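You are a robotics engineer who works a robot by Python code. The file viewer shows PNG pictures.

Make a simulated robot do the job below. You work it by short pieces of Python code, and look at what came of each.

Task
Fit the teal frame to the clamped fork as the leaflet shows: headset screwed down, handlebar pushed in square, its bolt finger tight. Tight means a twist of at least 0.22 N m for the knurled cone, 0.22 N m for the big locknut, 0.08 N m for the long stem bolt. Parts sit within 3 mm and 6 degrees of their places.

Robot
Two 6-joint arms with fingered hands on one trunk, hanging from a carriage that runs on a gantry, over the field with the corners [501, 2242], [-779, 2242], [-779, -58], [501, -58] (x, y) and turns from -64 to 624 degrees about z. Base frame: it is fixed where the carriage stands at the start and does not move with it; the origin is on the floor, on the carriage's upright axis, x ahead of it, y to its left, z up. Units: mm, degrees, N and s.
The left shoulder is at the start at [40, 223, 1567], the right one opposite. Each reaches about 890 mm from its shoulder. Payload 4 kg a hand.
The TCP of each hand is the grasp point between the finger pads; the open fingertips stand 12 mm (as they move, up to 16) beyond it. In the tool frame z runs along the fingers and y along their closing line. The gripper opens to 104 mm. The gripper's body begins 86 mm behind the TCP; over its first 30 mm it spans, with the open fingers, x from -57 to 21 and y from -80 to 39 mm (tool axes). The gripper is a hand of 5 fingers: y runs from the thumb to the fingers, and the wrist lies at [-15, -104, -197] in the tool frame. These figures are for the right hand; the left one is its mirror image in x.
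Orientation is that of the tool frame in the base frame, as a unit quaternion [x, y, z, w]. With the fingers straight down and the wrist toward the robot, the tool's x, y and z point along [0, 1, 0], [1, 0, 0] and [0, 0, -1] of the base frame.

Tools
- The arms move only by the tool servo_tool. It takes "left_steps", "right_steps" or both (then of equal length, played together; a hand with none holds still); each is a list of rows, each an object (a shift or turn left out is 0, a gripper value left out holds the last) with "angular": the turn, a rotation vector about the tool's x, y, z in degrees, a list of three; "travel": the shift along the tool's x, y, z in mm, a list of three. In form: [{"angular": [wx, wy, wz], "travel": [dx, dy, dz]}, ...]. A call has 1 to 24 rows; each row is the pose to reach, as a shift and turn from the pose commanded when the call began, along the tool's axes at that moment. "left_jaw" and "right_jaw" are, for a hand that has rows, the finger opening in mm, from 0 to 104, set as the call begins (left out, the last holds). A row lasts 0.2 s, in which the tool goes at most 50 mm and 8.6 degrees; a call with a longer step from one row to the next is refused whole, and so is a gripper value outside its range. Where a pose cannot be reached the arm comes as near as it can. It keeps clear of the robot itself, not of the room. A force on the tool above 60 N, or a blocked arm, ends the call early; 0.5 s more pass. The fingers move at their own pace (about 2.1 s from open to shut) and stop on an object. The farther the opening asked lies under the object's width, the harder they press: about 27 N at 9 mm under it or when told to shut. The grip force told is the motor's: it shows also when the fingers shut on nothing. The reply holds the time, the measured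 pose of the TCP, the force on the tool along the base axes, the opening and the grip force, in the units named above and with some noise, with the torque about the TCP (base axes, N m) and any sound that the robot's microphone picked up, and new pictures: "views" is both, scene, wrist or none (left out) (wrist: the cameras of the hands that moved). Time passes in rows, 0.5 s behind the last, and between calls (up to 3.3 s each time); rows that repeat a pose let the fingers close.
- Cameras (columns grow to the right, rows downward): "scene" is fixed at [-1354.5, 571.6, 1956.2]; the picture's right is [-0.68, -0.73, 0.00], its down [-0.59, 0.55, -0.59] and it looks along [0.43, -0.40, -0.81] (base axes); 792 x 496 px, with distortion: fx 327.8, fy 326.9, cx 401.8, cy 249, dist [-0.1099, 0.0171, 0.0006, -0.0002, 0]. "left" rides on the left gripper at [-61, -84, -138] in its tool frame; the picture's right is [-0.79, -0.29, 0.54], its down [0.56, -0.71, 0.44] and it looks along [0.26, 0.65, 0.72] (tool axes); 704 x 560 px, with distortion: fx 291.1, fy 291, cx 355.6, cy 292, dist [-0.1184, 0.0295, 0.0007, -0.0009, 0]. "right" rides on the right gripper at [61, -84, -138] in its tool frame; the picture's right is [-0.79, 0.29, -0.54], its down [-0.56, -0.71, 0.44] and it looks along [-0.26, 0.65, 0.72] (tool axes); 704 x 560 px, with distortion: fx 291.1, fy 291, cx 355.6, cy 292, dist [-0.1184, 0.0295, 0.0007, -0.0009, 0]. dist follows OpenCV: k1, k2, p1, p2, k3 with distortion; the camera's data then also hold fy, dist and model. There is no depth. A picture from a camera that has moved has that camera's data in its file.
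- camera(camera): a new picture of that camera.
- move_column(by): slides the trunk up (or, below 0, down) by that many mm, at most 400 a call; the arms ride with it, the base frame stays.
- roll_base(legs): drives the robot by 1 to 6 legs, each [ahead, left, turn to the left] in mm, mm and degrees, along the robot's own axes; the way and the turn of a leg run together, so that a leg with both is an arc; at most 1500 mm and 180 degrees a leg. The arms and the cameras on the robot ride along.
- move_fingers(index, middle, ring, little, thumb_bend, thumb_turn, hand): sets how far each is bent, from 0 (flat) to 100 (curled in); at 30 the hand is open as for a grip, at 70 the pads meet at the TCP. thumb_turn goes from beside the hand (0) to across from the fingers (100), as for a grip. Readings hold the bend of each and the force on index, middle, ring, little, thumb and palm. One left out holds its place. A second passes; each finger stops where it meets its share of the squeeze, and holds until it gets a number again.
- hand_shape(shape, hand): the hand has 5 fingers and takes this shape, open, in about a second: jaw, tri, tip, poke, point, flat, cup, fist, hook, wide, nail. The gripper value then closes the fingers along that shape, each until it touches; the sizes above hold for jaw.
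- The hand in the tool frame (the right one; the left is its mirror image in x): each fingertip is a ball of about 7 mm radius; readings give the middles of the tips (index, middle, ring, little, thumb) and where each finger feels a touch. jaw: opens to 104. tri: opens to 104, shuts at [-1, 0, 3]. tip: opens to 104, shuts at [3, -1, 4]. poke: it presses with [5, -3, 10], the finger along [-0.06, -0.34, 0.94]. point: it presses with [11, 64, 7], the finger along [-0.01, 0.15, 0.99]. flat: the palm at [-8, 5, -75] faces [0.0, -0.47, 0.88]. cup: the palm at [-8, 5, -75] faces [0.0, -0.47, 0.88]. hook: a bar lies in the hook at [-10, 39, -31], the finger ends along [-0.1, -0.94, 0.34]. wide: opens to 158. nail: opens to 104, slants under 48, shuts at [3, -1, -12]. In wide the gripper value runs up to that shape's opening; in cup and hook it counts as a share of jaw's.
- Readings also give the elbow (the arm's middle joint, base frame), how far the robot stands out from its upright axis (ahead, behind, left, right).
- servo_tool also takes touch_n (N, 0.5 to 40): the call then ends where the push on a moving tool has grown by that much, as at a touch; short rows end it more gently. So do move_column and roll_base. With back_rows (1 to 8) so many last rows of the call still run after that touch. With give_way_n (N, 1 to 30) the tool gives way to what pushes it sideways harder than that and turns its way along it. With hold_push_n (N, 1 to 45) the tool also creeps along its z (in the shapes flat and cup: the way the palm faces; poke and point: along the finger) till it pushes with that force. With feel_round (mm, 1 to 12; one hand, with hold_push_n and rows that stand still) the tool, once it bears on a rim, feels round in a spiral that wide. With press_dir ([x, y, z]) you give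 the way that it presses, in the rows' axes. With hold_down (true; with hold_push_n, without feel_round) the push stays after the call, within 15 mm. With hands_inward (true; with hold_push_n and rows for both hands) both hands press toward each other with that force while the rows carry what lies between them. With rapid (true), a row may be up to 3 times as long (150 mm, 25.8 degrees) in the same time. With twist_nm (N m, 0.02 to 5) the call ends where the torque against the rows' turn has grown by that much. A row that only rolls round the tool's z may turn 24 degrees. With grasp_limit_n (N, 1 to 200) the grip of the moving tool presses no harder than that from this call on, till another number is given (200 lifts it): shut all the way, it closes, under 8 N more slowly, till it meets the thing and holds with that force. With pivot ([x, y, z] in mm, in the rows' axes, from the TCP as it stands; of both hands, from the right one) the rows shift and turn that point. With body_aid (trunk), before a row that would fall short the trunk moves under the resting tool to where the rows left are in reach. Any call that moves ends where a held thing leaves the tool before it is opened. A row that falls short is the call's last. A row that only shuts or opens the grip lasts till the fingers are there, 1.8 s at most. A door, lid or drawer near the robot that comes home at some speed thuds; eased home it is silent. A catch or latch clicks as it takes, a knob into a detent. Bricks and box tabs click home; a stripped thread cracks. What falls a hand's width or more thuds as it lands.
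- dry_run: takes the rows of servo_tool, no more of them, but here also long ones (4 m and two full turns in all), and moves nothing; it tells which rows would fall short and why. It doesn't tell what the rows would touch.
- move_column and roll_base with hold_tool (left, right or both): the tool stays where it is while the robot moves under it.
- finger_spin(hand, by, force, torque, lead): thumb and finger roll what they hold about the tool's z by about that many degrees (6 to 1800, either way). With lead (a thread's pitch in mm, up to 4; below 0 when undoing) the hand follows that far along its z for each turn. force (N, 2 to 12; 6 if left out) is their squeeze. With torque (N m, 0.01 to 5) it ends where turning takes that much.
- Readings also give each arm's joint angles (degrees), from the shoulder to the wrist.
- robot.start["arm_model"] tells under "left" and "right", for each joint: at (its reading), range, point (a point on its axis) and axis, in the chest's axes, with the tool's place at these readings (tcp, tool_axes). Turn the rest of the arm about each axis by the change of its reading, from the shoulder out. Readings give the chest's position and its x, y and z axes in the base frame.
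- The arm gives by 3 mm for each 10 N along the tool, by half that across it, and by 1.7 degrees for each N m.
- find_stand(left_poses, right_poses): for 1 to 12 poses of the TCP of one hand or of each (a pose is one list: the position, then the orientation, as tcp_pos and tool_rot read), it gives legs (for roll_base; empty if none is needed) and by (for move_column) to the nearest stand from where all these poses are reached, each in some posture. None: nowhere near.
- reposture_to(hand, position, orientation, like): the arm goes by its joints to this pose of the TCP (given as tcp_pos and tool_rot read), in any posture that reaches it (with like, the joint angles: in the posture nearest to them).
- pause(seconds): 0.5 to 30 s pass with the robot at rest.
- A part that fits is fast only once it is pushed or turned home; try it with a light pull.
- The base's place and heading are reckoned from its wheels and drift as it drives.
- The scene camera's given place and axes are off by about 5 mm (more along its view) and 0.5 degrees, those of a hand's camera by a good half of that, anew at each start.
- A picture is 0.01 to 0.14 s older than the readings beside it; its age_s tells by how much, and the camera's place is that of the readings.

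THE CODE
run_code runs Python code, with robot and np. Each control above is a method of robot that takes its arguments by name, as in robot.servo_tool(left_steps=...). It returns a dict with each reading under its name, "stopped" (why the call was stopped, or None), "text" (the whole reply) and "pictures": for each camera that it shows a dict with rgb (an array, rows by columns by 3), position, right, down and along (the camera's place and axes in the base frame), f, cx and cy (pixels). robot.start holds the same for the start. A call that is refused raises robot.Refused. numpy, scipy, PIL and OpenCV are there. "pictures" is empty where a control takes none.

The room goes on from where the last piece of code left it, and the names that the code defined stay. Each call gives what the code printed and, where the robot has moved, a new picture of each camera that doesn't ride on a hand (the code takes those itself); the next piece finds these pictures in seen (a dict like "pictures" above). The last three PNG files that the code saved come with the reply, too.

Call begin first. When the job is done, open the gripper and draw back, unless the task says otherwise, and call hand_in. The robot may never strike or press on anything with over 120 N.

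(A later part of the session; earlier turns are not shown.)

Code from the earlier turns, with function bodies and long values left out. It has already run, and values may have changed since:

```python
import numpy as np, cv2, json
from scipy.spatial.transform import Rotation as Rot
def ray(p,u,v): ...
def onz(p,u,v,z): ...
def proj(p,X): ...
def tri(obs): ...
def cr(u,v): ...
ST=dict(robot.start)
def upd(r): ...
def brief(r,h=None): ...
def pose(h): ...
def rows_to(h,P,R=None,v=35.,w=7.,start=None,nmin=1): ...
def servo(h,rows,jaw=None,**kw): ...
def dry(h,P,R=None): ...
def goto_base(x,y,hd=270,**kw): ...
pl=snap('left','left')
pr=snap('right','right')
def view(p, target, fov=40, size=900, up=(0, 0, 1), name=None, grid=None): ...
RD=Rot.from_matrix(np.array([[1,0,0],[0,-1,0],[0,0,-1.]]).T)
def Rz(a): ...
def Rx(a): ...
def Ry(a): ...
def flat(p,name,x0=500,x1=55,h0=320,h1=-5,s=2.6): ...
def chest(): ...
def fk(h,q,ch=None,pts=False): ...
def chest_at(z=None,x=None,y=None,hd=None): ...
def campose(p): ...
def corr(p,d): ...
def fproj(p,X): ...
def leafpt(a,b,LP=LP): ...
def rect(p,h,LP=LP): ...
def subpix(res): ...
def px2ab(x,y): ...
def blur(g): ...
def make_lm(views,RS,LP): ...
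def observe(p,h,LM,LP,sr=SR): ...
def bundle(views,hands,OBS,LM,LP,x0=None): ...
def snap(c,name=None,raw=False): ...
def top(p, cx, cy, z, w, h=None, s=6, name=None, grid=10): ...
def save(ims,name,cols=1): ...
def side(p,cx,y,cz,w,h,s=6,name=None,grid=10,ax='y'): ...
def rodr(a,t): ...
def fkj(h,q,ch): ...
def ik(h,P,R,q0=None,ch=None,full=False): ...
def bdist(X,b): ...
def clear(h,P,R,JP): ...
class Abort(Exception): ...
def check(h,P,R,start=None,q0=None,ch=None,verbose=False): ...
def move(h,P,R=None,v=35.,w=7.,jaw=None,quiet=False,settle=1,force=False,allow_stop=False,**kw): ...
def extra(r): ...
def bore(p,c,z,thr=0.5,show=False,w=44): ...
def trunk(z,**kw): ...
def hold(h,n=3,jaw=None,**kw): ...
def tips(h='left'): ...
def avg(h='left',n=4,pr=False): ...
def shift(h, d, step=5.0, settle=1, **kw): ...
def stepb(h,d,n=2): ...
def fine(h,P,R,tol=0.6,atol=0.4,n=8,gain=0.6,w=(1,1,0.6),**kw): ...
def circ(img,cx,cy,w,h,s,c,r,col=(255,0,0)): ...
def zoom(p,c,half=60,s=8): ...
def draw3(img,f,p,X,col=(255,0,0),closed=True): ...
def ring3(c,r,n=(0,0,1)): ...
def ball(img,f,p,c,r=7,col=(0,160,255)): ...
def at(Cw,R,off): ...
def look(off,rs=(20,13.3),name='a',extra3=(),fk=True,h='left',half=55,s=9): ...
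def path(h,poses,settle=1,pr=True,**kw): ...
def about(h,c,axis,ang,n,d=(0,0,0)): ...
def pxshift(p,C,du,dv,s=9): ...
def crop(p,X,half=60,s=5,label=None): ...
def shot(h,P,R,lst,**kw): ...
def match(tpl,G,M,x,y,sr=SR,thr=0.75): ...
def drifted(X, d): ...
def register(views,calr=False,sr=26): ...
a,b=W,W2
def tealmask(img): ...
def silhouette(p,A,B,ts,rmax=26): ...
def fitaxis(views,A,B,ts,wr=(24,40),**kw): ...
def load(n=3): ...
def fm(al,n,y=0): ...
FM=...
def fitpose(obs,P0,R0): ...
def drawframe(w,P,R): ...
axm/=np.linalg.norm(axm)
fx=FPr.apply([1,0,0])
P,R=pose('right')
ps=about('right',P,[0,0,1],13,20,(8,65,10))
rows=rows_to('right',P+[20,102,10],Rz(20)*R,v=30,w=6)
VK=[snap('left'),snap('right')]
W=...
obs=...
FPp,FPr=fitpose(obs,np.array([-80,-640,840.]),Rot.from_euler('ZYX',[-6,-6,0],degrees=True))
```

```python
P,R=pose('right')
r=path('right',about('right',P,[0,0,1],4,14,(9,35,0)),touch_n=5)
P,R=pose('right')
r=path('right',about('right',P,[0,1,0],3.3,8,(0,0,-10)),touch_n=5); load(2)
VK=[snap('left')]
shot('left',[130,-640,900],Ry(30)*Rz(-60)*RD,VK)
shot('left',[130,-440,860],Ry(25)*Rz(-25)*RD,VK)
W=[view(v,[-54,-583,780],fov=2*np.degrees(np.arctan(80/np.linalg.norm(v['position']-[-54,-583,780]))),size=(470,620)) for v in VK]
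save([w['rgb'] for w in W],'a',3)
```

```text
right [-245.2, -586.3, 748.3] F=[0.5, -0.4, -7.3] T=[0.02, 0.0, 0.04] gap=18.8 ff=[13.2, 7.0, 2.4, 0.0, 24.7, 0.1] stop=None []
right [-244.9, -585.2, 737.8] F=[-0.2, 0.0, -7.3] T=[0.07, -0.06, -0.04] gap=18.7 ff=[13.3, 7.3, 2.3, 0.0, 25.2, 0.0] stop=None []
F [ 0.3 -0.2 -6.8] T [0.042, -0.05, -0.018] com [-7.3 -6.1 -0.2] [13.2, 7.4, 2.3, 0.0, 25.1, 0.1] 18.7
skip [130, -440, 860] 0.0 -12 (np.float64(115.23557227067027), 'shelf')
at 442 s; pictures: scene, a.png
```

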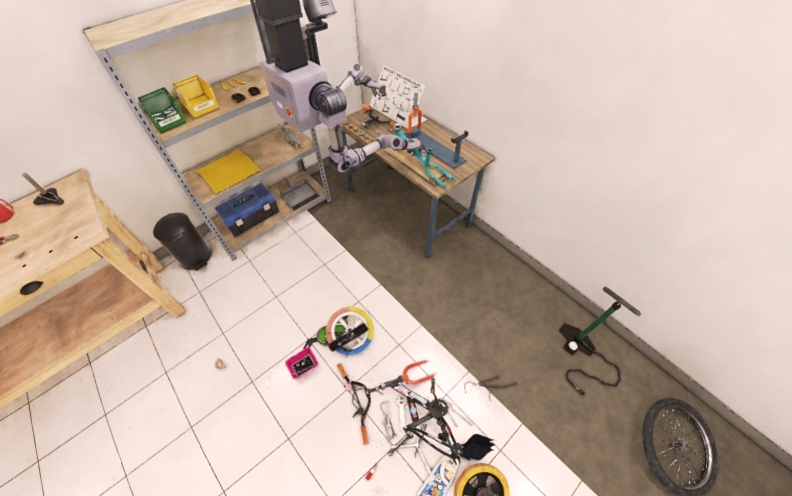

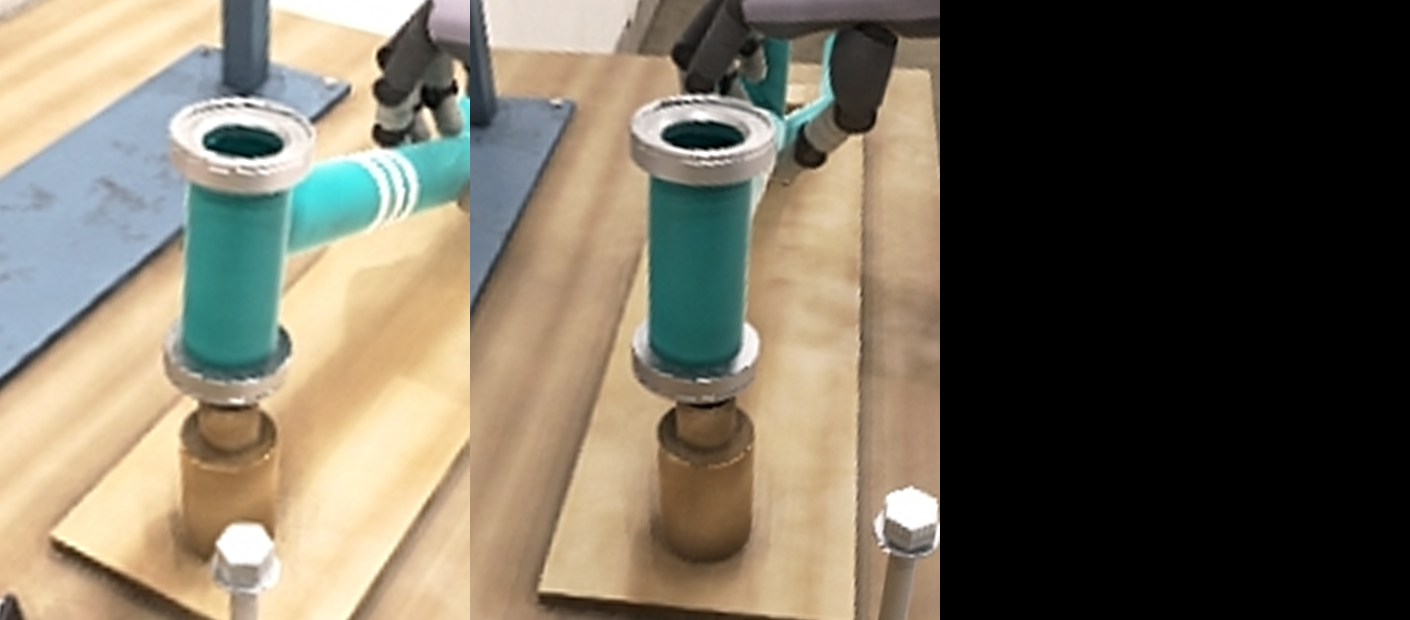

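```python
hb,_=tri([(W[0],227.5,362),(W[1],226,362)]); pg,_=tri([(W[0],229,437),(W[1],236,436)]); ht,_=tri([(W[0],242,128),(W[1],233,126)]); print(hb,pg,ht,W[0]['position'],W[1]['position'])
d=pg-hb; d[2]=0; d[0]+=0; print(d)
P,R=pose('right')
yaw=np.degrees(d[1]/2/190)
r=path('right',about('right',P,[0,0,1],yaw,4,(d[0],d[1]/2,0)))
P,R=pose('right')
r=path('right',about('right',P,[0,1,0],4.4,20,(0,0,-14)),touch_n=4); load(2)
q=snap('left'); w=view(q,[-54,-583,780],fov=45,size=(600,700),name='a')
```

```text
[ -54.2 -586.   755.6] [ -48.1 -581.6  725.9] [ -60.5 -584.4  846.1] [ 209.6 -416.6 1021. ] [ 227.3 -545.6  996.2]
[6.1 4.4 0. ]
right [-240.6, -583.9, 738.0] F=[-0.3, -0.2, -7.2] T=[0.06, 0.04, 0.04] gap=18.7 ff=[12.8, 7.6, 2.9, 0.0, 25.4, 0.0] stop=None []
right [-239.5, -583.4, 732.2] F=[0.3, 0.0, -7.7] T=[0.04, 0.0, 0.02] gap=19.0 ff=[14.1, 7.2, 1.7, 0.0, 25.2, 0.1] stop=stopped in row 11 (right hand): the force on the tool changed by as much as was asked; the commanded pose now lies on the row's line, as far along as the tool got []
F [ 1.   0.2 -7.5] T [0.023, -0.01, -0.002] com [-1.3 -2.9 -0.3] [13.8, 7.0, 1.5, 0.1, 25.5, 0.1] 19.0
at 447 s; pictures: scene, a.png
```

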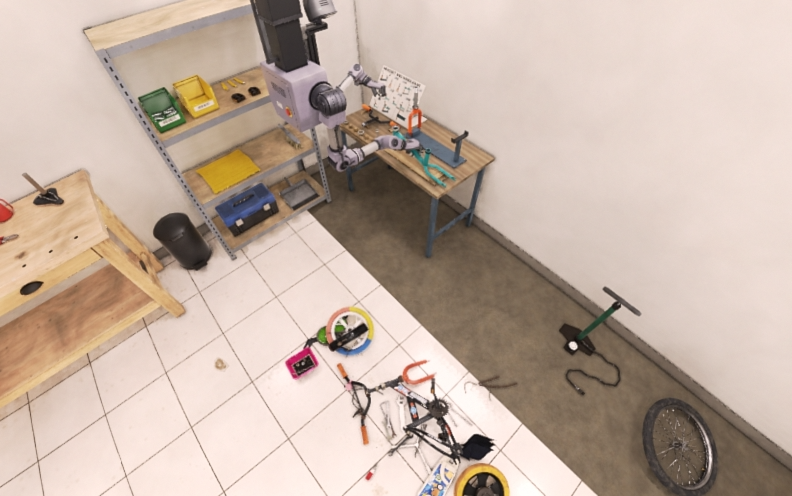

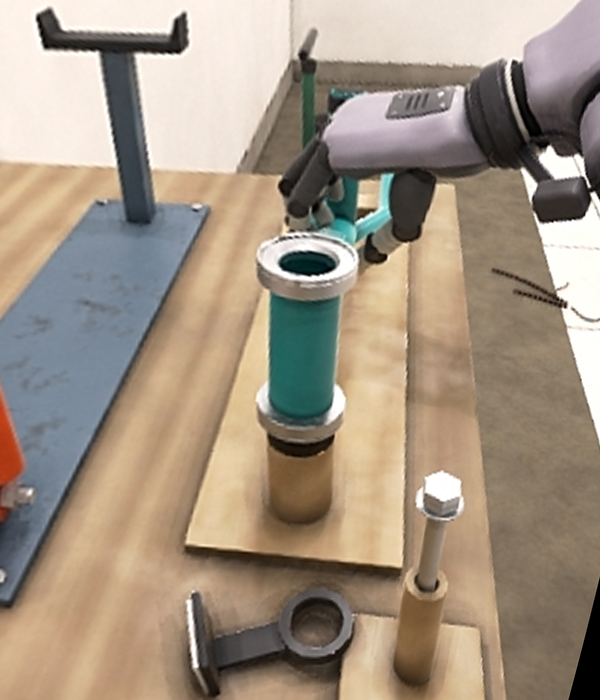

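```python
ims=[]
for i in range(5):
    P,R=pose('right')
    r=path('right',about('right',P,[0,1,0],0.7,4,(0,0,-2.5)),settle=3)
    ims.append(view(snap('left'),[-54,-583,750],fov=20,size=(280,400))['rgb'])
    if r['right_ft_force'][2]>-2: break
save(ims,'a',5); load(2)
```

```text
right [-237.8, -584.3, 730.3] F=[0.6, -0.2, -7.8] T=[0.03, 0.0, 0.02] gap=19.0 ff=[13.9, 7.2, 1.6, 0.0, 25.2, 0.1] stop=None []
right [-239.7, -583.2, 728.7] F=[1.1, 0.0, -8.2] T=[0.06, 0.03, 0.02] gap=19.0 ff=[13.9, 7.1, 2.2, 0.1, 25.3, 0.0] stop=None []
right [-239.3, -584.1, 724.9] F=[2.1, 0.2, -6.0] T=[0.04, 0.07, 0.01] gap=19.3 ff=[14.3, 6.8, 1.5, 0.0, 24.8, 0.1] stop=None []
right [-239.5, -584.1, 723.9] F=[-0.9, 0.8, -1.8] T=[0.12, 0.04, -0.02] gap=19.3 ff=[14.4, 7.2, 2.3, 0.1, 24.1, 0.0] stop=None []
F [-1.1  0.9 -1.4] T [0.103, 0.035, -0.053] com [  1.5 -51.1 -31.1] [14.4, 7.3, 2.5, 0.0, 24.1, 0.0] 19.3
at 454 s; pictures: scene, a.png
```

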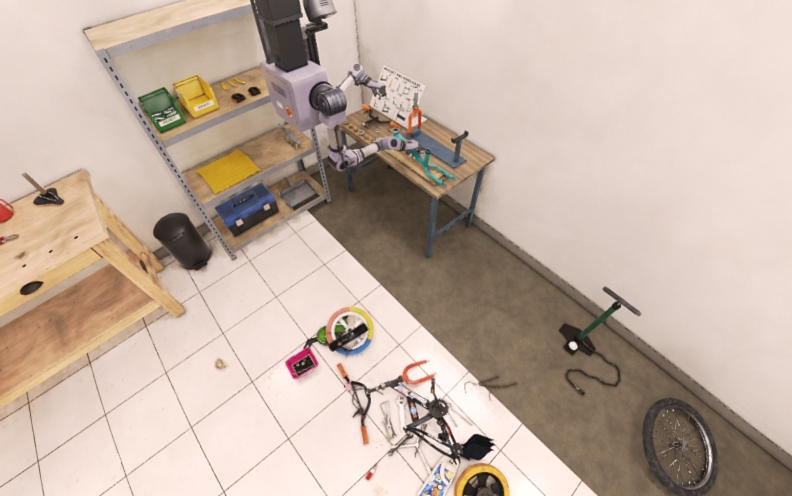

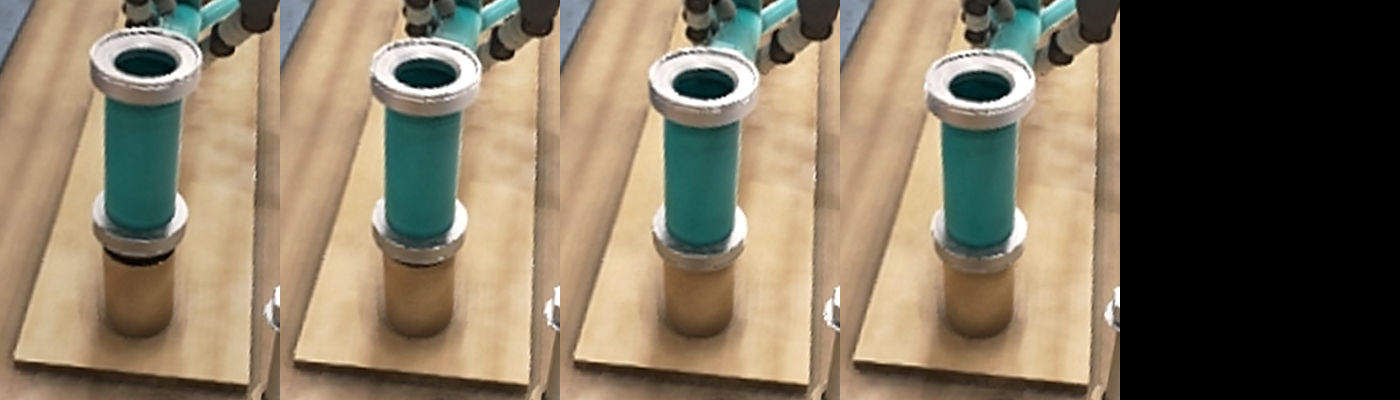

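```python
for g in (30,56):
    r=hold('right',3,jaw=g); print(g,r['right_finger_gap'],r['right_finger forces'],r['right_ft_force'],extra(r))
P,R=pose('right')
move('right',P+R.apply([0,0,-90]),R,v=6,touch_n=3)
move('right',[-260,-540,920],Rz(10)*RD,quiet=True)
move('left',[230,-600,960],Rz(-35)*RD,quiet=True)
goto_base(-170,-56,-90)
trunk(1300); brief(ST)
VM=[]
shot('left',[30,-560,930],Rz(-35)*RD,VM)
shot('left',[-20,-640,930],Rz(-45)*RD,VM)
shot('left',[60,-470,880],Rz(-10)*RD,VM)
shot('right',[-400,-600,930],Rz(10)*RD,VM)
shot('right',[-350,-620,930],Rz(40)*RD,VM)
shot('right',[-440,-480,880],Rz(10)*RD,VM)
print(len(VM)); save([v['rgb'] for v in VM],'a',2)
```

```text
30 31.0 [0.1, 0.0, 0.0, 0.1, 0.5, 0.0] [0.5, 0.4, -0.4] []
56 54.6 [0.0, 0.0, 0.1, 0.0, 0.0, 0.0] [-0.1, 0.1, -0.1] []
Traceback (most recent call last):
  File "code75", line 5, in <module>
    move('right',P+R.apply([0,0,-90]),R,v=6,touch_n=3)
    ~~~~^^^^^^^^^^^^^^^^^^^^^^^^^^^^^^^^^^^^^^^^^^^^^^
  File "code24", line 46, in move
    if not force and (em>2 or q2<-7 or worst[0]<15): raise Abort(f'{h} {P}: ik err {em:.1f} minq2 {q2:.1f} clear {worst} q {q}')
                                                     ^^^^^^^^^^^^^^^^^^^^^^^^^^^^^^^^^^^^^^^^^^^^^^^^^^^^^^^^^^^^^^^^^^^^^^^^^^^
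Abort: right [-218.1 -552.4  806.5]: ik err 0.0 minq2 -17.4 clear (np.float64(142.02451489476286), 'table') q [ -6.9 -17.4   0.  109.6 -30.1 -43.    0.7]
at 458 s; pictures: scene
```

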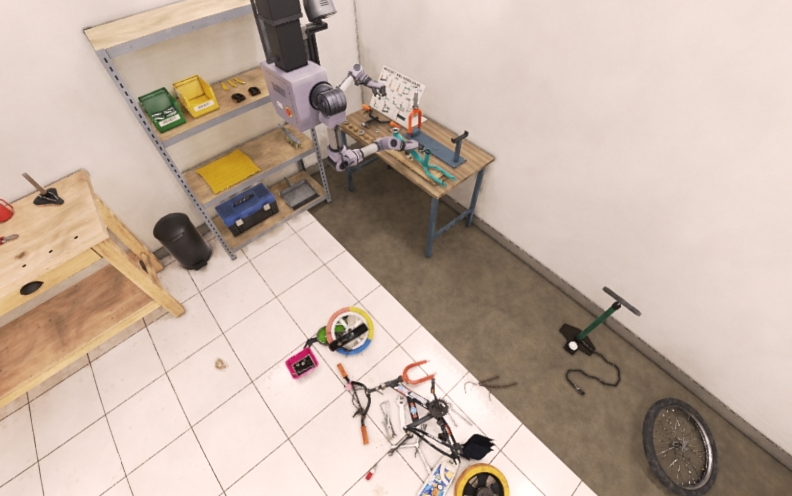

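```python
trunk(1230+70,touch_n=4)
P,R=pose('right')
move('right',P+[-10,-20,60],Ry(-12)*R,v=10,w=3,touch_n=4)
move('right',[-260,-560,930],Rz(10)*RD,quiet=True)
move('left',[230,-600,960],Rz(-35)*RD,quiet=True)
goto_base(-170,-56,-90)
brief(ST)
VM=[]
shot('left',[30,-560,930],Rz(-35)*RD,VM)
shot('left',[0,-620,930],Rz(-50)*RD,VM)
shot('left',[80,-500,880],Rz(-10)*RD,VM)
shot('right',[-400,-600,930],Rz(10)*RD,VM)
shot('right',[-350,-620,930],Rz(40)*RD,VM)
shot('right',[-440,-500,880],Rz(10)*RD,VM)
print(len(VM)); save([v['rgb'] for v in VM],'a',2)
```

```text
chest [20.7, -53.3, 1296.7] None []
right at [-249.4 -603.2  852.7] err 1.4mm 0.4deg F=[-0.6, 0.5, 1.1] gap=54.7 stop=None []
base [-171.3, -58.0, -90.0] None [-173.7, -57.4, 1297.0]
t=471.3 stop=None
 left: pos=[31.2, -603.4, 959.4] F=[0.3, 0.3, 0.9] T=[0.03, 0.0, -0.04] gap=0.1 g=0.1 ff=[0.0, 0.0, 0.1, 0.1, 0.0, 0.0]
 right: pos=[-456.8, -559.6, 929.8] F=[-0.8, -0.3, -0.4] T=[0.05, -0.01, 0.08] gap=54.7 g=0.1 ff=[0.0, 0.0, 0.0, 0.1, 0.0, 0.1]
6
at 479 s; pictures: scene, a.png
```

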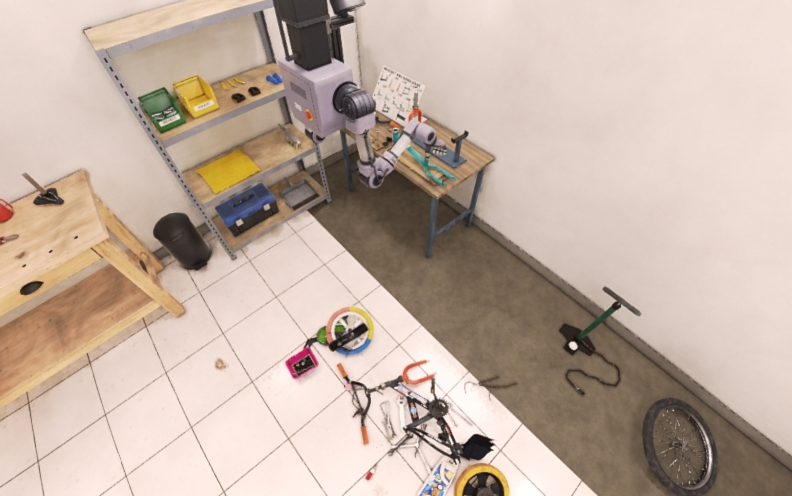

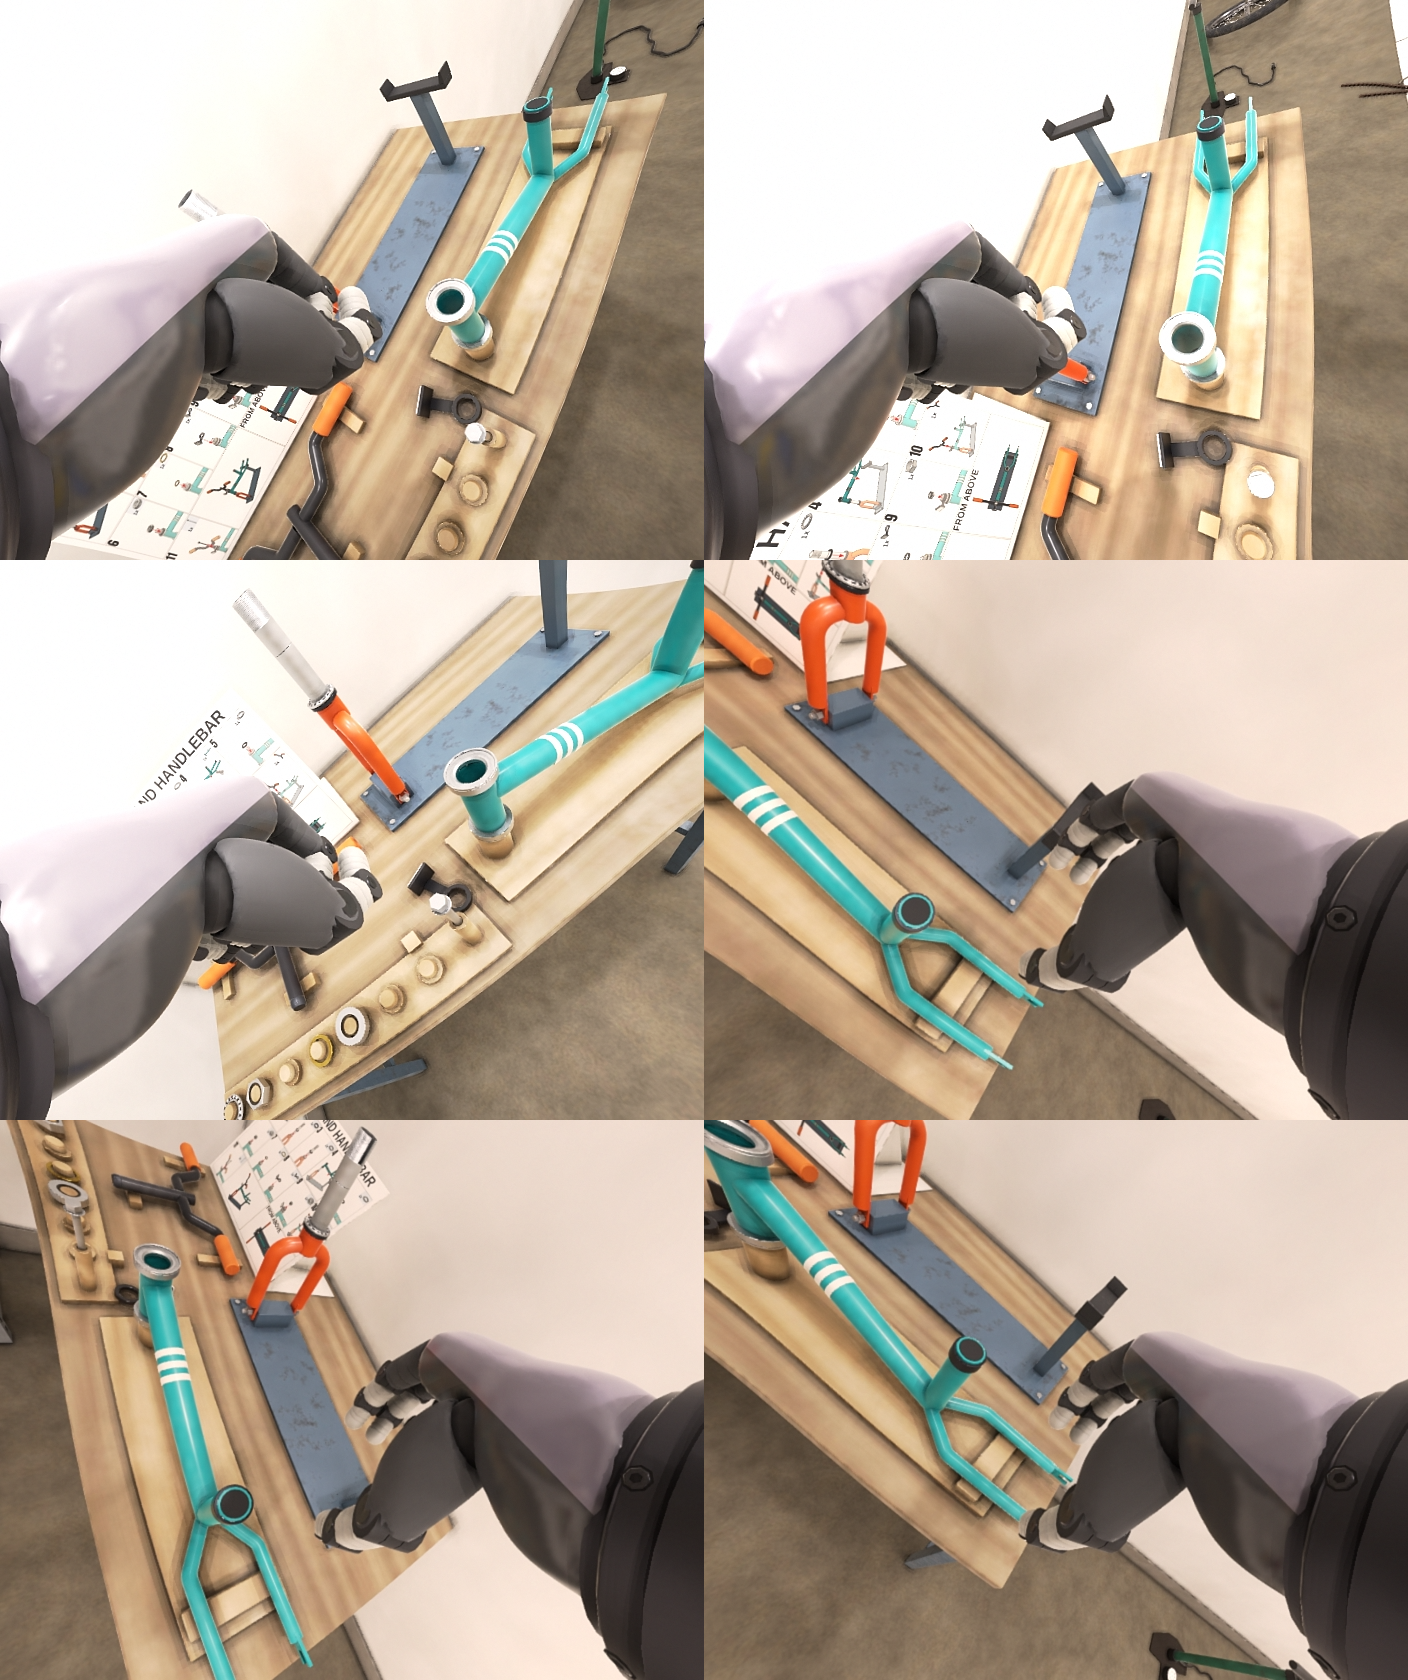

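```python
register(VM)
ims=[top(VM[i],-54,-583,816,70,s=5,grid=5) for i in (0,1,2,4)]+[top(VM[i],-328,-583,816,70,s=5,grid=5) for i in (0,3,4,5)]+[top(VM[i],-54,-583,728,70,s=5,grid=5) for i in (0,1,2,5)]
save(ims,'a',4)
save([top(VM[3],-430,-583,704,220,130,s=3),top(VM[5],-430,-583,704,220,130,s=3),side(VM[5],-330,-583,760,220,130,s=3),side(VM[2],-100,-583,760,220,130,s=3)],'b',2)
```

```text
[12, 20, 17, 9, 90, 2]
drift [-1.14, 1.26, -0.09] [0.55, 0.73, 0.1] mount [0.0, 0.0, 0.0, -0.0, -0.0, 0.0] [4.0, 4.0, 5.0, 0.4, 0.4, 0.4] rms 0.87
at 479 s; pictures: a.png, b.png
```

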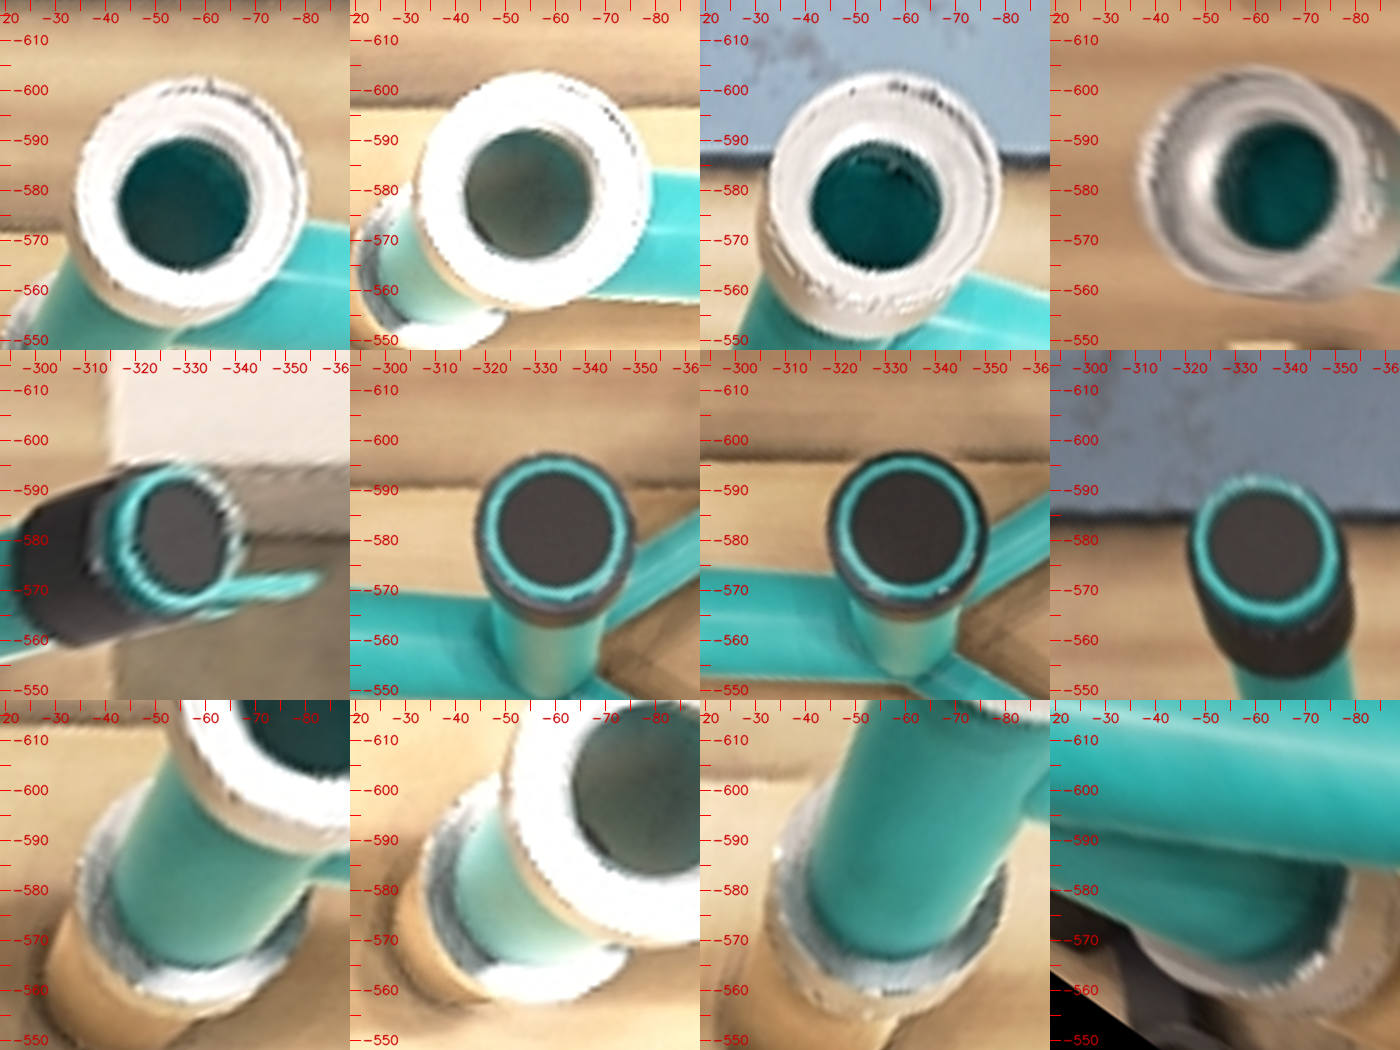

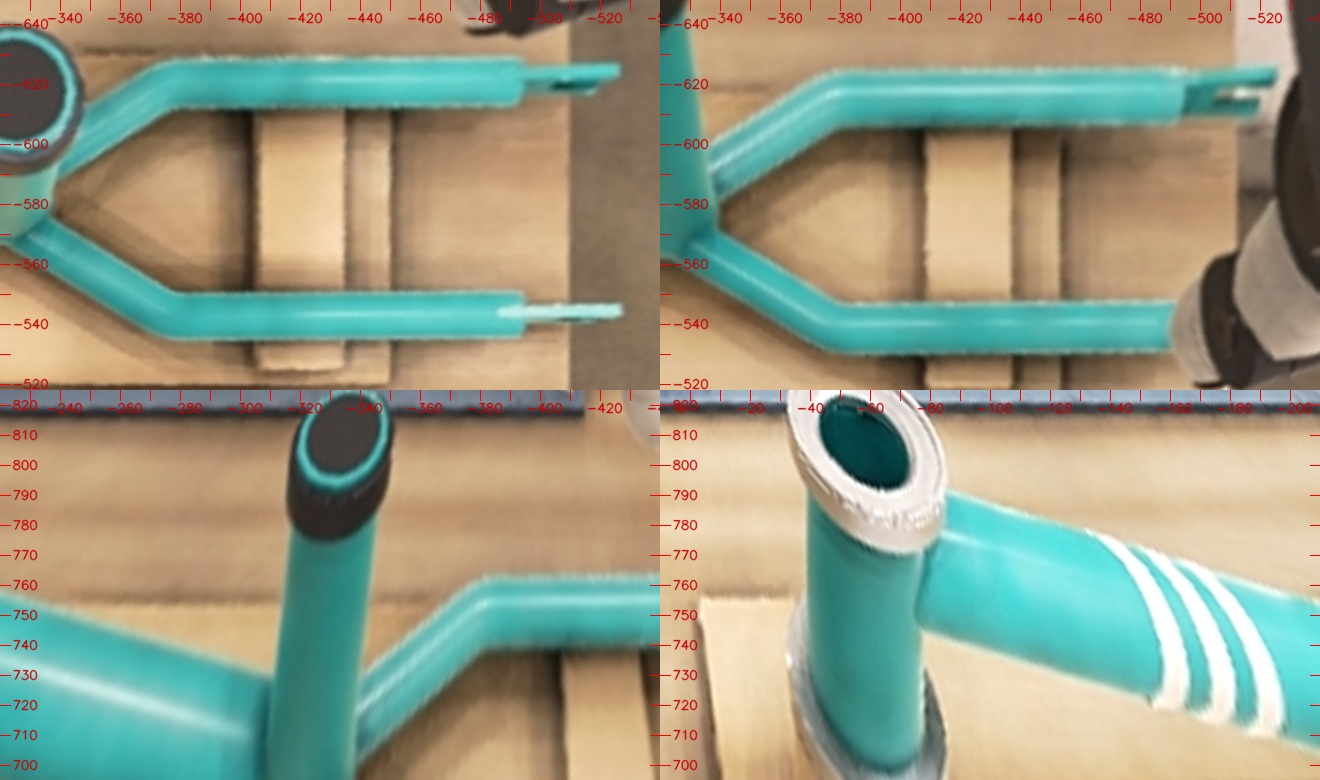

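```python
def trixy(lst): return tri([(p,*fproj(p,np.array(X,float))[0]) for p,X in lst])
HT,e=trixy([(VM[0],(-57.5,-580,816)),(VM[1],(-56.5,-580.5,816)),(VM[2],(-56,-581.5,816)),(VM[4],(-59,-582.5,816))]); print(HT,e)
SE,e=trixy([(VM[0],(-329,-580.7,816)),(VM[3],(-333.8,-582.2,816)),(VM[4],(-334.6,-583.3,816)),(VM[5],(-336.3,-578.8,816))]); print(SE,e)
print(trixy([(VM[0],(-58,-580.5,728)),(VM[1],(-57.5,-581,728)),(VM[2],(-57.2,-581.5,728)),(VM[5],(-58.5,-580,728))]))
print(trixy([(VM[3],(-494,-620.7,704)),(VM[5],(-494.5,-616,704))]))
def both(HTp,RL,RR,bx,zc,pr=True):
    out=[]
    for h,P,R in (('left',HTp,RL),('right',HTp+SE-HT,RR)):
        q,e,JP=ik(h,P,R,q0=[30,5,0,80,0,-70,0],ch=chest_at(z=zc,x=bx,y=-57),full=True); out.append(f'{h} q{q.round(0)} e{e:.0f}')
    print(HTp,bx,zc,*out)
for yl,tl,yr,tr in ((-40,0,40,-8),(-25,15,25,-20),(0,20,0,-25)):
    RL=Ry(tl)*Rz(yl)*RD; RR=Ry(tr)*Rz(yr)*RD; print(yl,tl,yr,tr)
    both(HT,RL,RR,-185,1300)
    for z in (1110,965): both(np.array([-18,-783,z]),RL,RR,-160,1300)
```

```text
[ -57.2 -581.8  814.5] [1.3, 0.9, 1.1, 1.1]
[-334.3 -583.4  811.8] [0.8, 0.9, 1.0, 0.9]
(array([ -57.6, -581. ,  727.6]), [0.5, 0.1, 0.8, 0.6])
(array([-498.7, -624.9,  691.1]), [0.2, 0.2])
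-40 0 40 -8
[ -57.2 -581.8  814.5] -185 1300 left q[ 13. -12.   0.  93.  11. -78. -40.] e0 right q[ 12.  -3.   0.  94.  27. -76. -37.] e0
[ -18 -783 1110] -160 1300 left q[ 66.  -7.   0.  57.  17. -91. -30.] e0 right q[ 64.  -4.   0.  58.  26. -89. -27.] e0
[ -18 -783  965] -160 1300 left q[ 56.  -6.   0.  49.  18. -75. -36.] e0 right q[ 56.  -4.   0.  49.  28. -73. -36.] e0
-25 15 25 -20
[ -57.2 -581.8  814.5] -185 1300 left q[  9.  -7.   0.  96.  22. -70. -22.] e0 right q[  9.  -1.   0.  95.  33. -68. -21.] e0
[ -18 -783 1110] -160 1300 left q[ 60.  -4.   0.  66.  24. -87. -11.] e0 right q[ 59.  -2.   0.  66.  29. -86.  -9.] e0
[ -18 -783  965] -160 1300 left q[ 50.  -3.   0.  57.  25. -71. -19.] e0 right q[ 50.  -2.   0.  56.  31. -70. -19.] e0
0 20 0 -25
[ -57.2 -581.8  814.5] -185 1300 left q[  7. -13.   0.  97.   6. -66.   3.] e0 right q[  7.  -6.   0.  97.  16. -66.   6.] e0
[ -18 -783 1110] -160 1300 left q[ 58.  -7.   0.  69.   9. -87.  14.] e0 right q[ 57.  -6.   0.  70.  14. -86.  17.] e0
[ -18 -783  965] -160 1300 left q[ 47.  -7.   0.  61.  10. -70.  10.] e0 right q[ 47.  -5.   0.  61.  15. -69.  11.] e0
at 479 s; pictures: none, as the robot has not moved
```

```python
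RL=Rz(-45)*RD; RR=Ry(-13)*Rz(45)*RD
both(HT+[0,0,-4],RL,RR,-210,1300)
for z in (1105,960): both(np.array([-18,-783,z]),RL,RR,-170,1300)
move('left',[20,-560,900],RL,quiet=True); move('right',[-380,-570,920],RR,quiet=True)
goto_base(-210,-56,-90)
r=upd(robot.hand_shape(shape='tri',hand='left')); r=upd(robot.hand_shape(shape='tri',hand='right'))
sax=np.array([-np.sin(np.radians(9)),0,np.cos(np.radians(9))])
GL=HT+[0,0,-3.5]-RL.apply([0.7,-0.3,0]); GR=SE-17*sax-RR.apply([-0.7,-0.3,3.8])
print(GL,GR)
move('left',GL+[0,0,45],RL,jaw=66); move('right',GR+45*sax,RR,jaw=54)
print(robot.dry_run(left_steps=rows_to('left',GL,RL,nmin=3),right_steps=rows_to('right',GR,RR,nmin=3))['text'])
pl=snap('left');pr=snap('right')
a=top(pl,-57,-582,814.5,90,s=7,grid=5); circ(a,-57,-582,90,90,7,HT,23.5); b=top(pr,-334,-583,811.8,90,s=7,grid=5); circ(b,-334,-583,90,90,7,SE,14)
save([a,b],'a',2)
```

```text
[ -57.2 -581.8  810.5] -210 1300 left q[ 14.  -7.   0.  93.  19. -80. -44.] e0 right q[ 13.  -3.   0.  91.  35. -76. -42.] e0
[ -18 -783 1105] -170 1300 left q[ 67.  -5.   0.  54.  22. -91. -35.] e0 right q[ 64.  -2.   0.  56.  35. -88. -31.] e0
[ -18 -783  960] -170 1300 left q[ 58.  -4.   0.  45.  22. -75. -42.] e0 right q[ 58.  -2.   0.  43.  37. -72. -43.] e0
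base [-211.1, -53.3, -89.6] None [-210.8, -54.8, 1297.0]
[ -58.  -581.5  811. ] [-331.8 -583.1  798.9]
Traceback (most recent call last):
  File "code79", line 11, in <module>
    move('left',GL+[0,0,45],RL,jaw=66); move('right',GR+45*sax,RR,jaw=54)
    ~~~~^^^^^^^^^^^^^^^^^^^^^^^^^^^^^^
  File "code24", line 46, in move
    if not force and (em>2 or q2<-7 or worst[0]<15): raise Abort(f'{h} {P}: ik err {em:.1f} minq2 {q2:.1f} clear {worst} q {q}')
                                                     ^^^^^^^^^^^^^^^^^^^^^^^^^^^^^^^^^^^^^^^^^^^^^^^^^^^^^^^^^^^^^^^^^^^^^^^^^^^
Abort: left [ -58.  -581.5  856. ]: ik err 0.0 minq2 -7.6 clear (np.float64(143.45116808195777), 'fork') q [ 15.6  -7.6   0.   99.2  17.9 -87.5 -41.3]
at 486 s; pictures: scene
```

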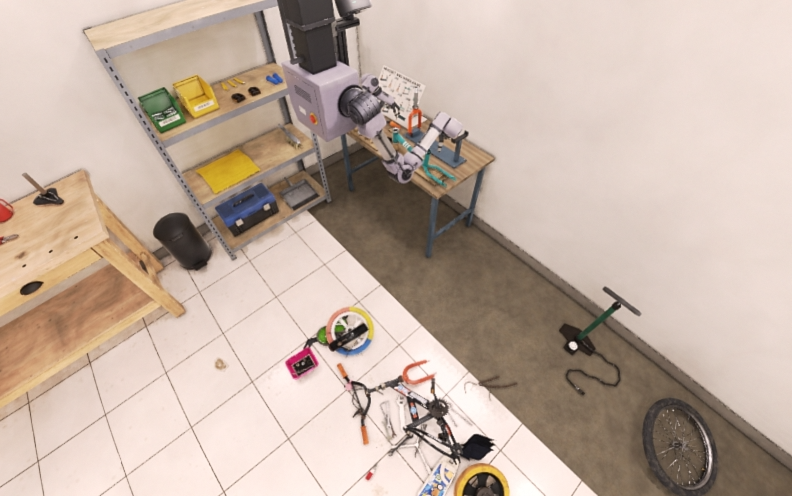

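```python
goto_base(-222,-56,-90)
move('left',GL+[0,0,45],RL,jaw=66); move('right',GR+45*sax,RR,jaw=54)
print(robot.dry_run(left_steps=rows_to('left',GL,RL,v=20,nmin=4),right_steps=rows_to('right',GR,RR,v=20,nmin=4))['text'])
pl=snap('left');pr=snap('right')
a=top(pl,-57,-582,814.5,90,s=7,grid=5); circ(a,-57,-582,90,90,7,HT,23.5); b=top(pr,-334,-583,811.8,90,s=7,grid=5); circ(b,-334,-583,90,90,7,SE,14)
save([a,b],'a',2)
```

```text
base [-222.1, -58.1, -90.4] None [-221.2, -57.6, 1296.7]
left at [ -58.8 -582.9  857.2] err 2.0mm 0.3deg F=[0.1, 0.0, 1.3] gap=66.2 stop=None []
right at [-339.5 -580.6  844.5] err 2.8mm 0.1deg F=[0.0, 0.4, 0.1] gap=50.9 stop=None []
every row is in reach
left fingertips at the last pose, as now bent (base frame): [[-92.0, -602.0, 807.0], [-79.0, -615.0, 807.0], [-34.0, -592.0, 866.0], [-21.0, -602.0, 873.0], [-28.0, -551.0, 808.0]]
right fingertips at the last pose, as now bent (base frame): [[-302.0, -602.0, 801.0], [-315.0, -616.0, 798.0], [-368.0, -598.0, 846.0], [-382.0, -607.0, 850.0], [-354.0, -561.0, 790.0]]
at 490 s; pictures: scene, a.png
```

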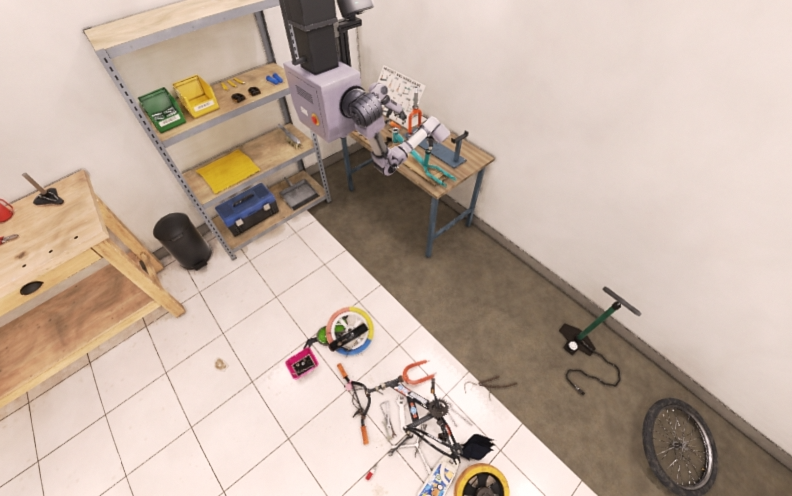

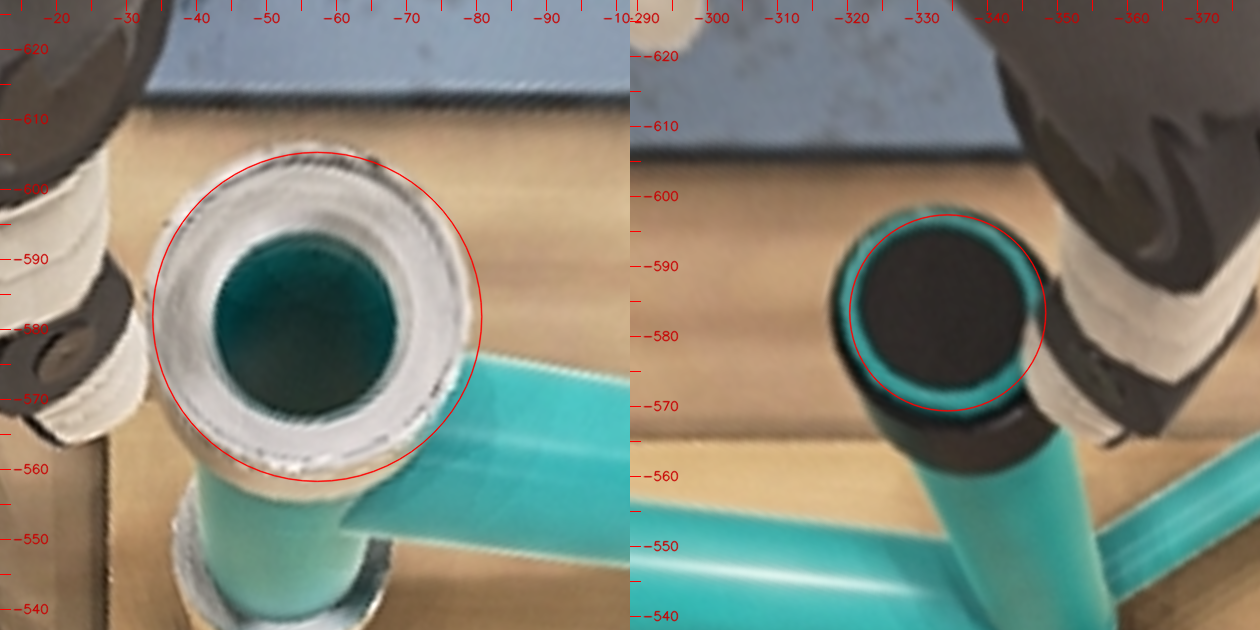

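```python
dd=np.array([1.2,-1.2,0]); HT=HT+dd; SE=SE+dd; GL=GL+dd; GR=GR+dd-3*sax
move('left',GL+[0,0,8],RL,v=8,touch_n=3,quiet=True); fine('left',GL,RL,tol=0.9,touch_n=3)
move('right',GR+8*sax,RR,v=8,touch_n=3,quiet=True); fine('right',GR,RR,tol=0.9,touch_n=3)
def avg2(n=4):
    o={h:[] for h in('left','right')}
    for i in range(n):
        r=upd(robot.pause(seconds=0.5))
        for h in o: o[h].append(np.r_[r[h+'_ft_force'],r[h+'_wrist_torque']])
    return {h:np.mean(v,0) for h,v in o.items()}
Z0=avg2()
def load2(n=3):
    z=avg2(n)
    for h in z: d=z[h]-Z0[h]; print(' ',h,ST[h+'_tcp_pos'],'F',d[:3],'T',d[3:].round(2).tolist(),'ff',ST[h+'_finger forces'],ST[h+'_finger_gap'])
    return {h:z[h]-Z0[h] for h in z}
zr=[dict(travel=[0,0,0])]*9
r=upd(robot.servo_tool(left_steps=zr,right_steps=zr,left_jaw=20,right_jaw=5,grasp_limit_n=22)); print(extra(r)); load2()
print(ST['left_fingertips'],ST['right_fingertips'])
pl=snap('left');pr=snap('right'); save([pl['rgb'],pr['rgb']],'a',2)
```

```text
fine [ -57.3 -582.9  810.8] it 4 err [0.5 0.2 0.2] 0.23 deg
fine [-330.  -584.2  795.8] it 4 err [-0.2 -0.1  0.1] 0.23 deg
[]
  left [-56.6, -581.7, 811.5] F [ 1.   1.  -0.3] T [0.02, -0.0, 0.03] ff [6.9, 6.2, 0.0, 0.0, 13.6, 0.0] 38.1
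  right [-330.2, -583.2, 795.8] F [-1.3  1.6 -0.7] T [-0.0, 0.03, 0.02] ff [10.3, 11.2, 0.0, 0.0, 23.2, 0.0] 16.5
[[-8.2, 26.3, 4.3], [10.2, 25.7, 4.0], [26.9, -4.7, -65.6], [43.4, -7.1, -71.3], [0.2, -28.1, 3.3]] [[7.2, 14.6, 4.6], [-9.9, 16.1, 3.8], [-27.0, -5.4, -65.2], [-42.8, -8.8, -70.5], [-0.2, -20.7, 3.5]]
at 506 s; pictures: scene, a.png
```

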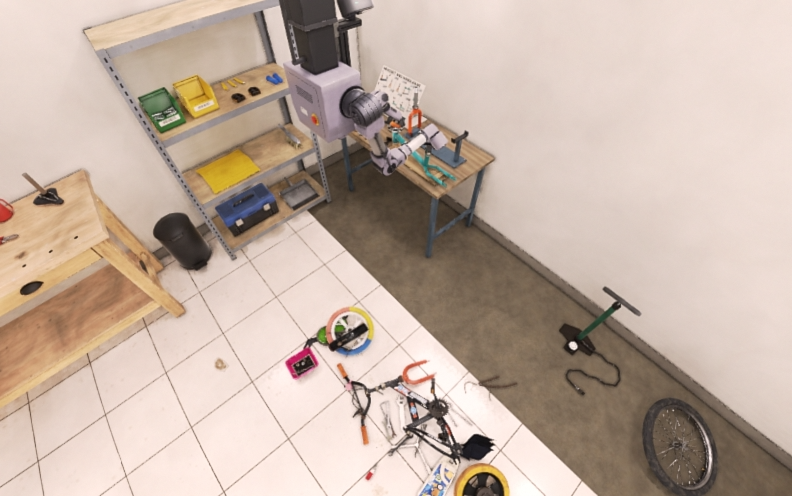

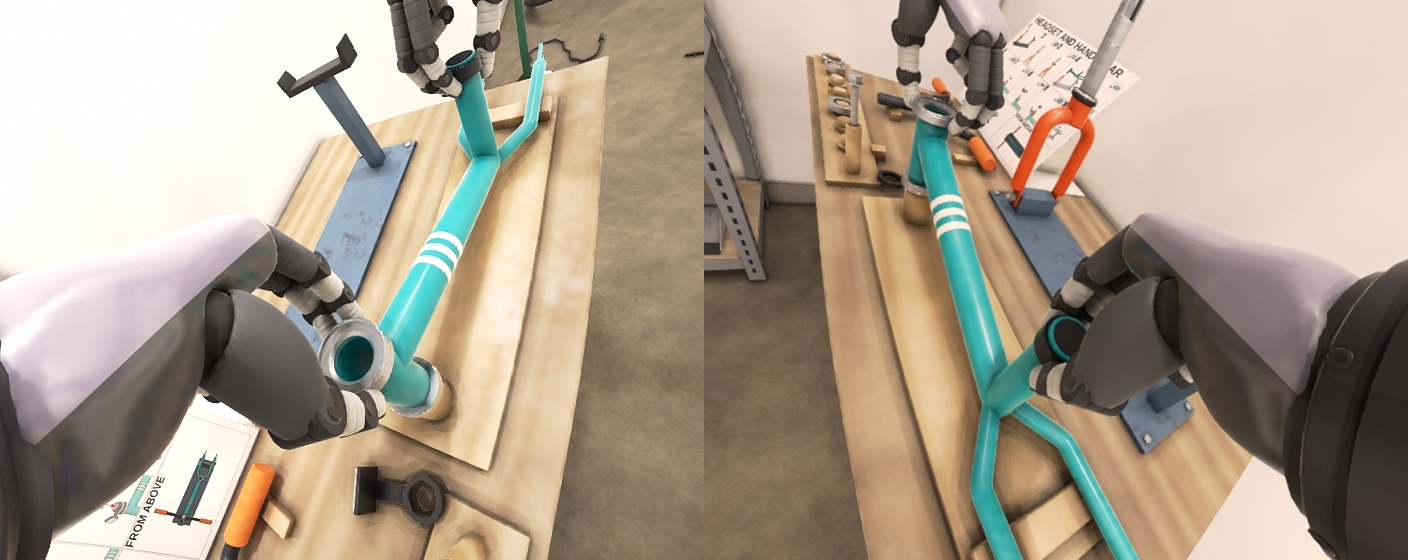

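```python
REF=dict(pl=pl,pr=pr,L=pose('left'),R=pose('right'),HT=HT.copy(),SE=SE.copy())
def move2(d=(0,0,0),rot=None,c=None,step=10.,dr=(0,0,0),settle=1,pr=True,**kw):
    # rigid motion of both hands: turn rot (rotvec deg) about c, then shift d; dr is added to the right hand only
    d=np.array(d,float); dr=np.array(dr,float); rv=np.radians(np.array(rot if rot is not None else (0,0,0),float))
    n=max(1,int(np.ceil(max(np.linalg.norm(d)/step,np.linalg.norm(d+dr)/step,np.linalg.norm(rv)*280/step))))
    if n>24-settle: raise Abort('too long')
    a={}
    for h in('left','right'):
        P,R=pose(h); cc=P if c is None else np.array(c,float); rows=[]
        for i in range(1,n+1):
            Q=Rot.from_rotvec(rv*i/n); Pn=cc+Q.apply(P-cc)+(d+(dr if h=='right' else 0))*i/n
            rows.append(dict(travel=R.inv().apply(Pn-P).tolist(),angular=np.degrees((R.inv()*Q*R).as_rotvec()).tolist()))
        a[h+'_steps']=rows+[rows[-1]]*settle
    if kw.pop('dry',False): print(robot.dry_run(**a)['text'].split('\n')[0]); return
    r=upd(robot.servo_tool(**a,**kw))
    if pr: print('L',r['left_tcp_pos'],r['left_ft_force'],'R',r['right_tcp_pos'],r['right_ft_force'],r['stopped'],[l for l in extra(r) if l!=r['stopped']])
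    return r
move2((0,0,8),step=1.2); load2()
r=move2((0,0,40),step=3); load2()
pl=snap('left');pr=snap('right'); save([pl['rgb'],pr['rgb']],'a',2)
```

```text
L [-57.2, -580.9, 816.5] [2.0, -0.1, -2.4] R [-330.0, -584.2, 800.0] [-3.0, 0.5, -6.6] None []
  left [-57.2, -581.1, 816.7] F [ 2.8  0.1 -1.7] T [0.02, -0.0, 0.04] ff [9.9, 9.3, 0.0, 0.0, 20.0, 0.0] 36.3
  right [-329.8, -584.0, 799.8] F [-2.5  0.2 -6.5] T [-0.01, 0.02, 0.0] ff [9.5, 11.4, 0.0, 0.0, 22.6, 0.0] 15.8
L [-56.8, -580.7, 856.5] [1.9, 0.2, -1.1] R [-329.9, -581.8, 841.4] [-2.3, -0.7, -6.6] None []
  left [-56.9, -580.8, 856.5] F [ 2.6 -0.1 -1.7] T [0.03, -0.02, -0.05] ff [10.3, 8.2, 0.0, 0.2, 18.9, 0.1] 36.5
  right [-329.9, -581.9, 841.4] F [-1.9 -0.1 -7. ] T [-0.0, 0.01, 0.0] ff [9.4, 12.2, 0.1, 0.0, 22.5, 0.0] 15.7
at 515 s; pictures: scene, a.png
```

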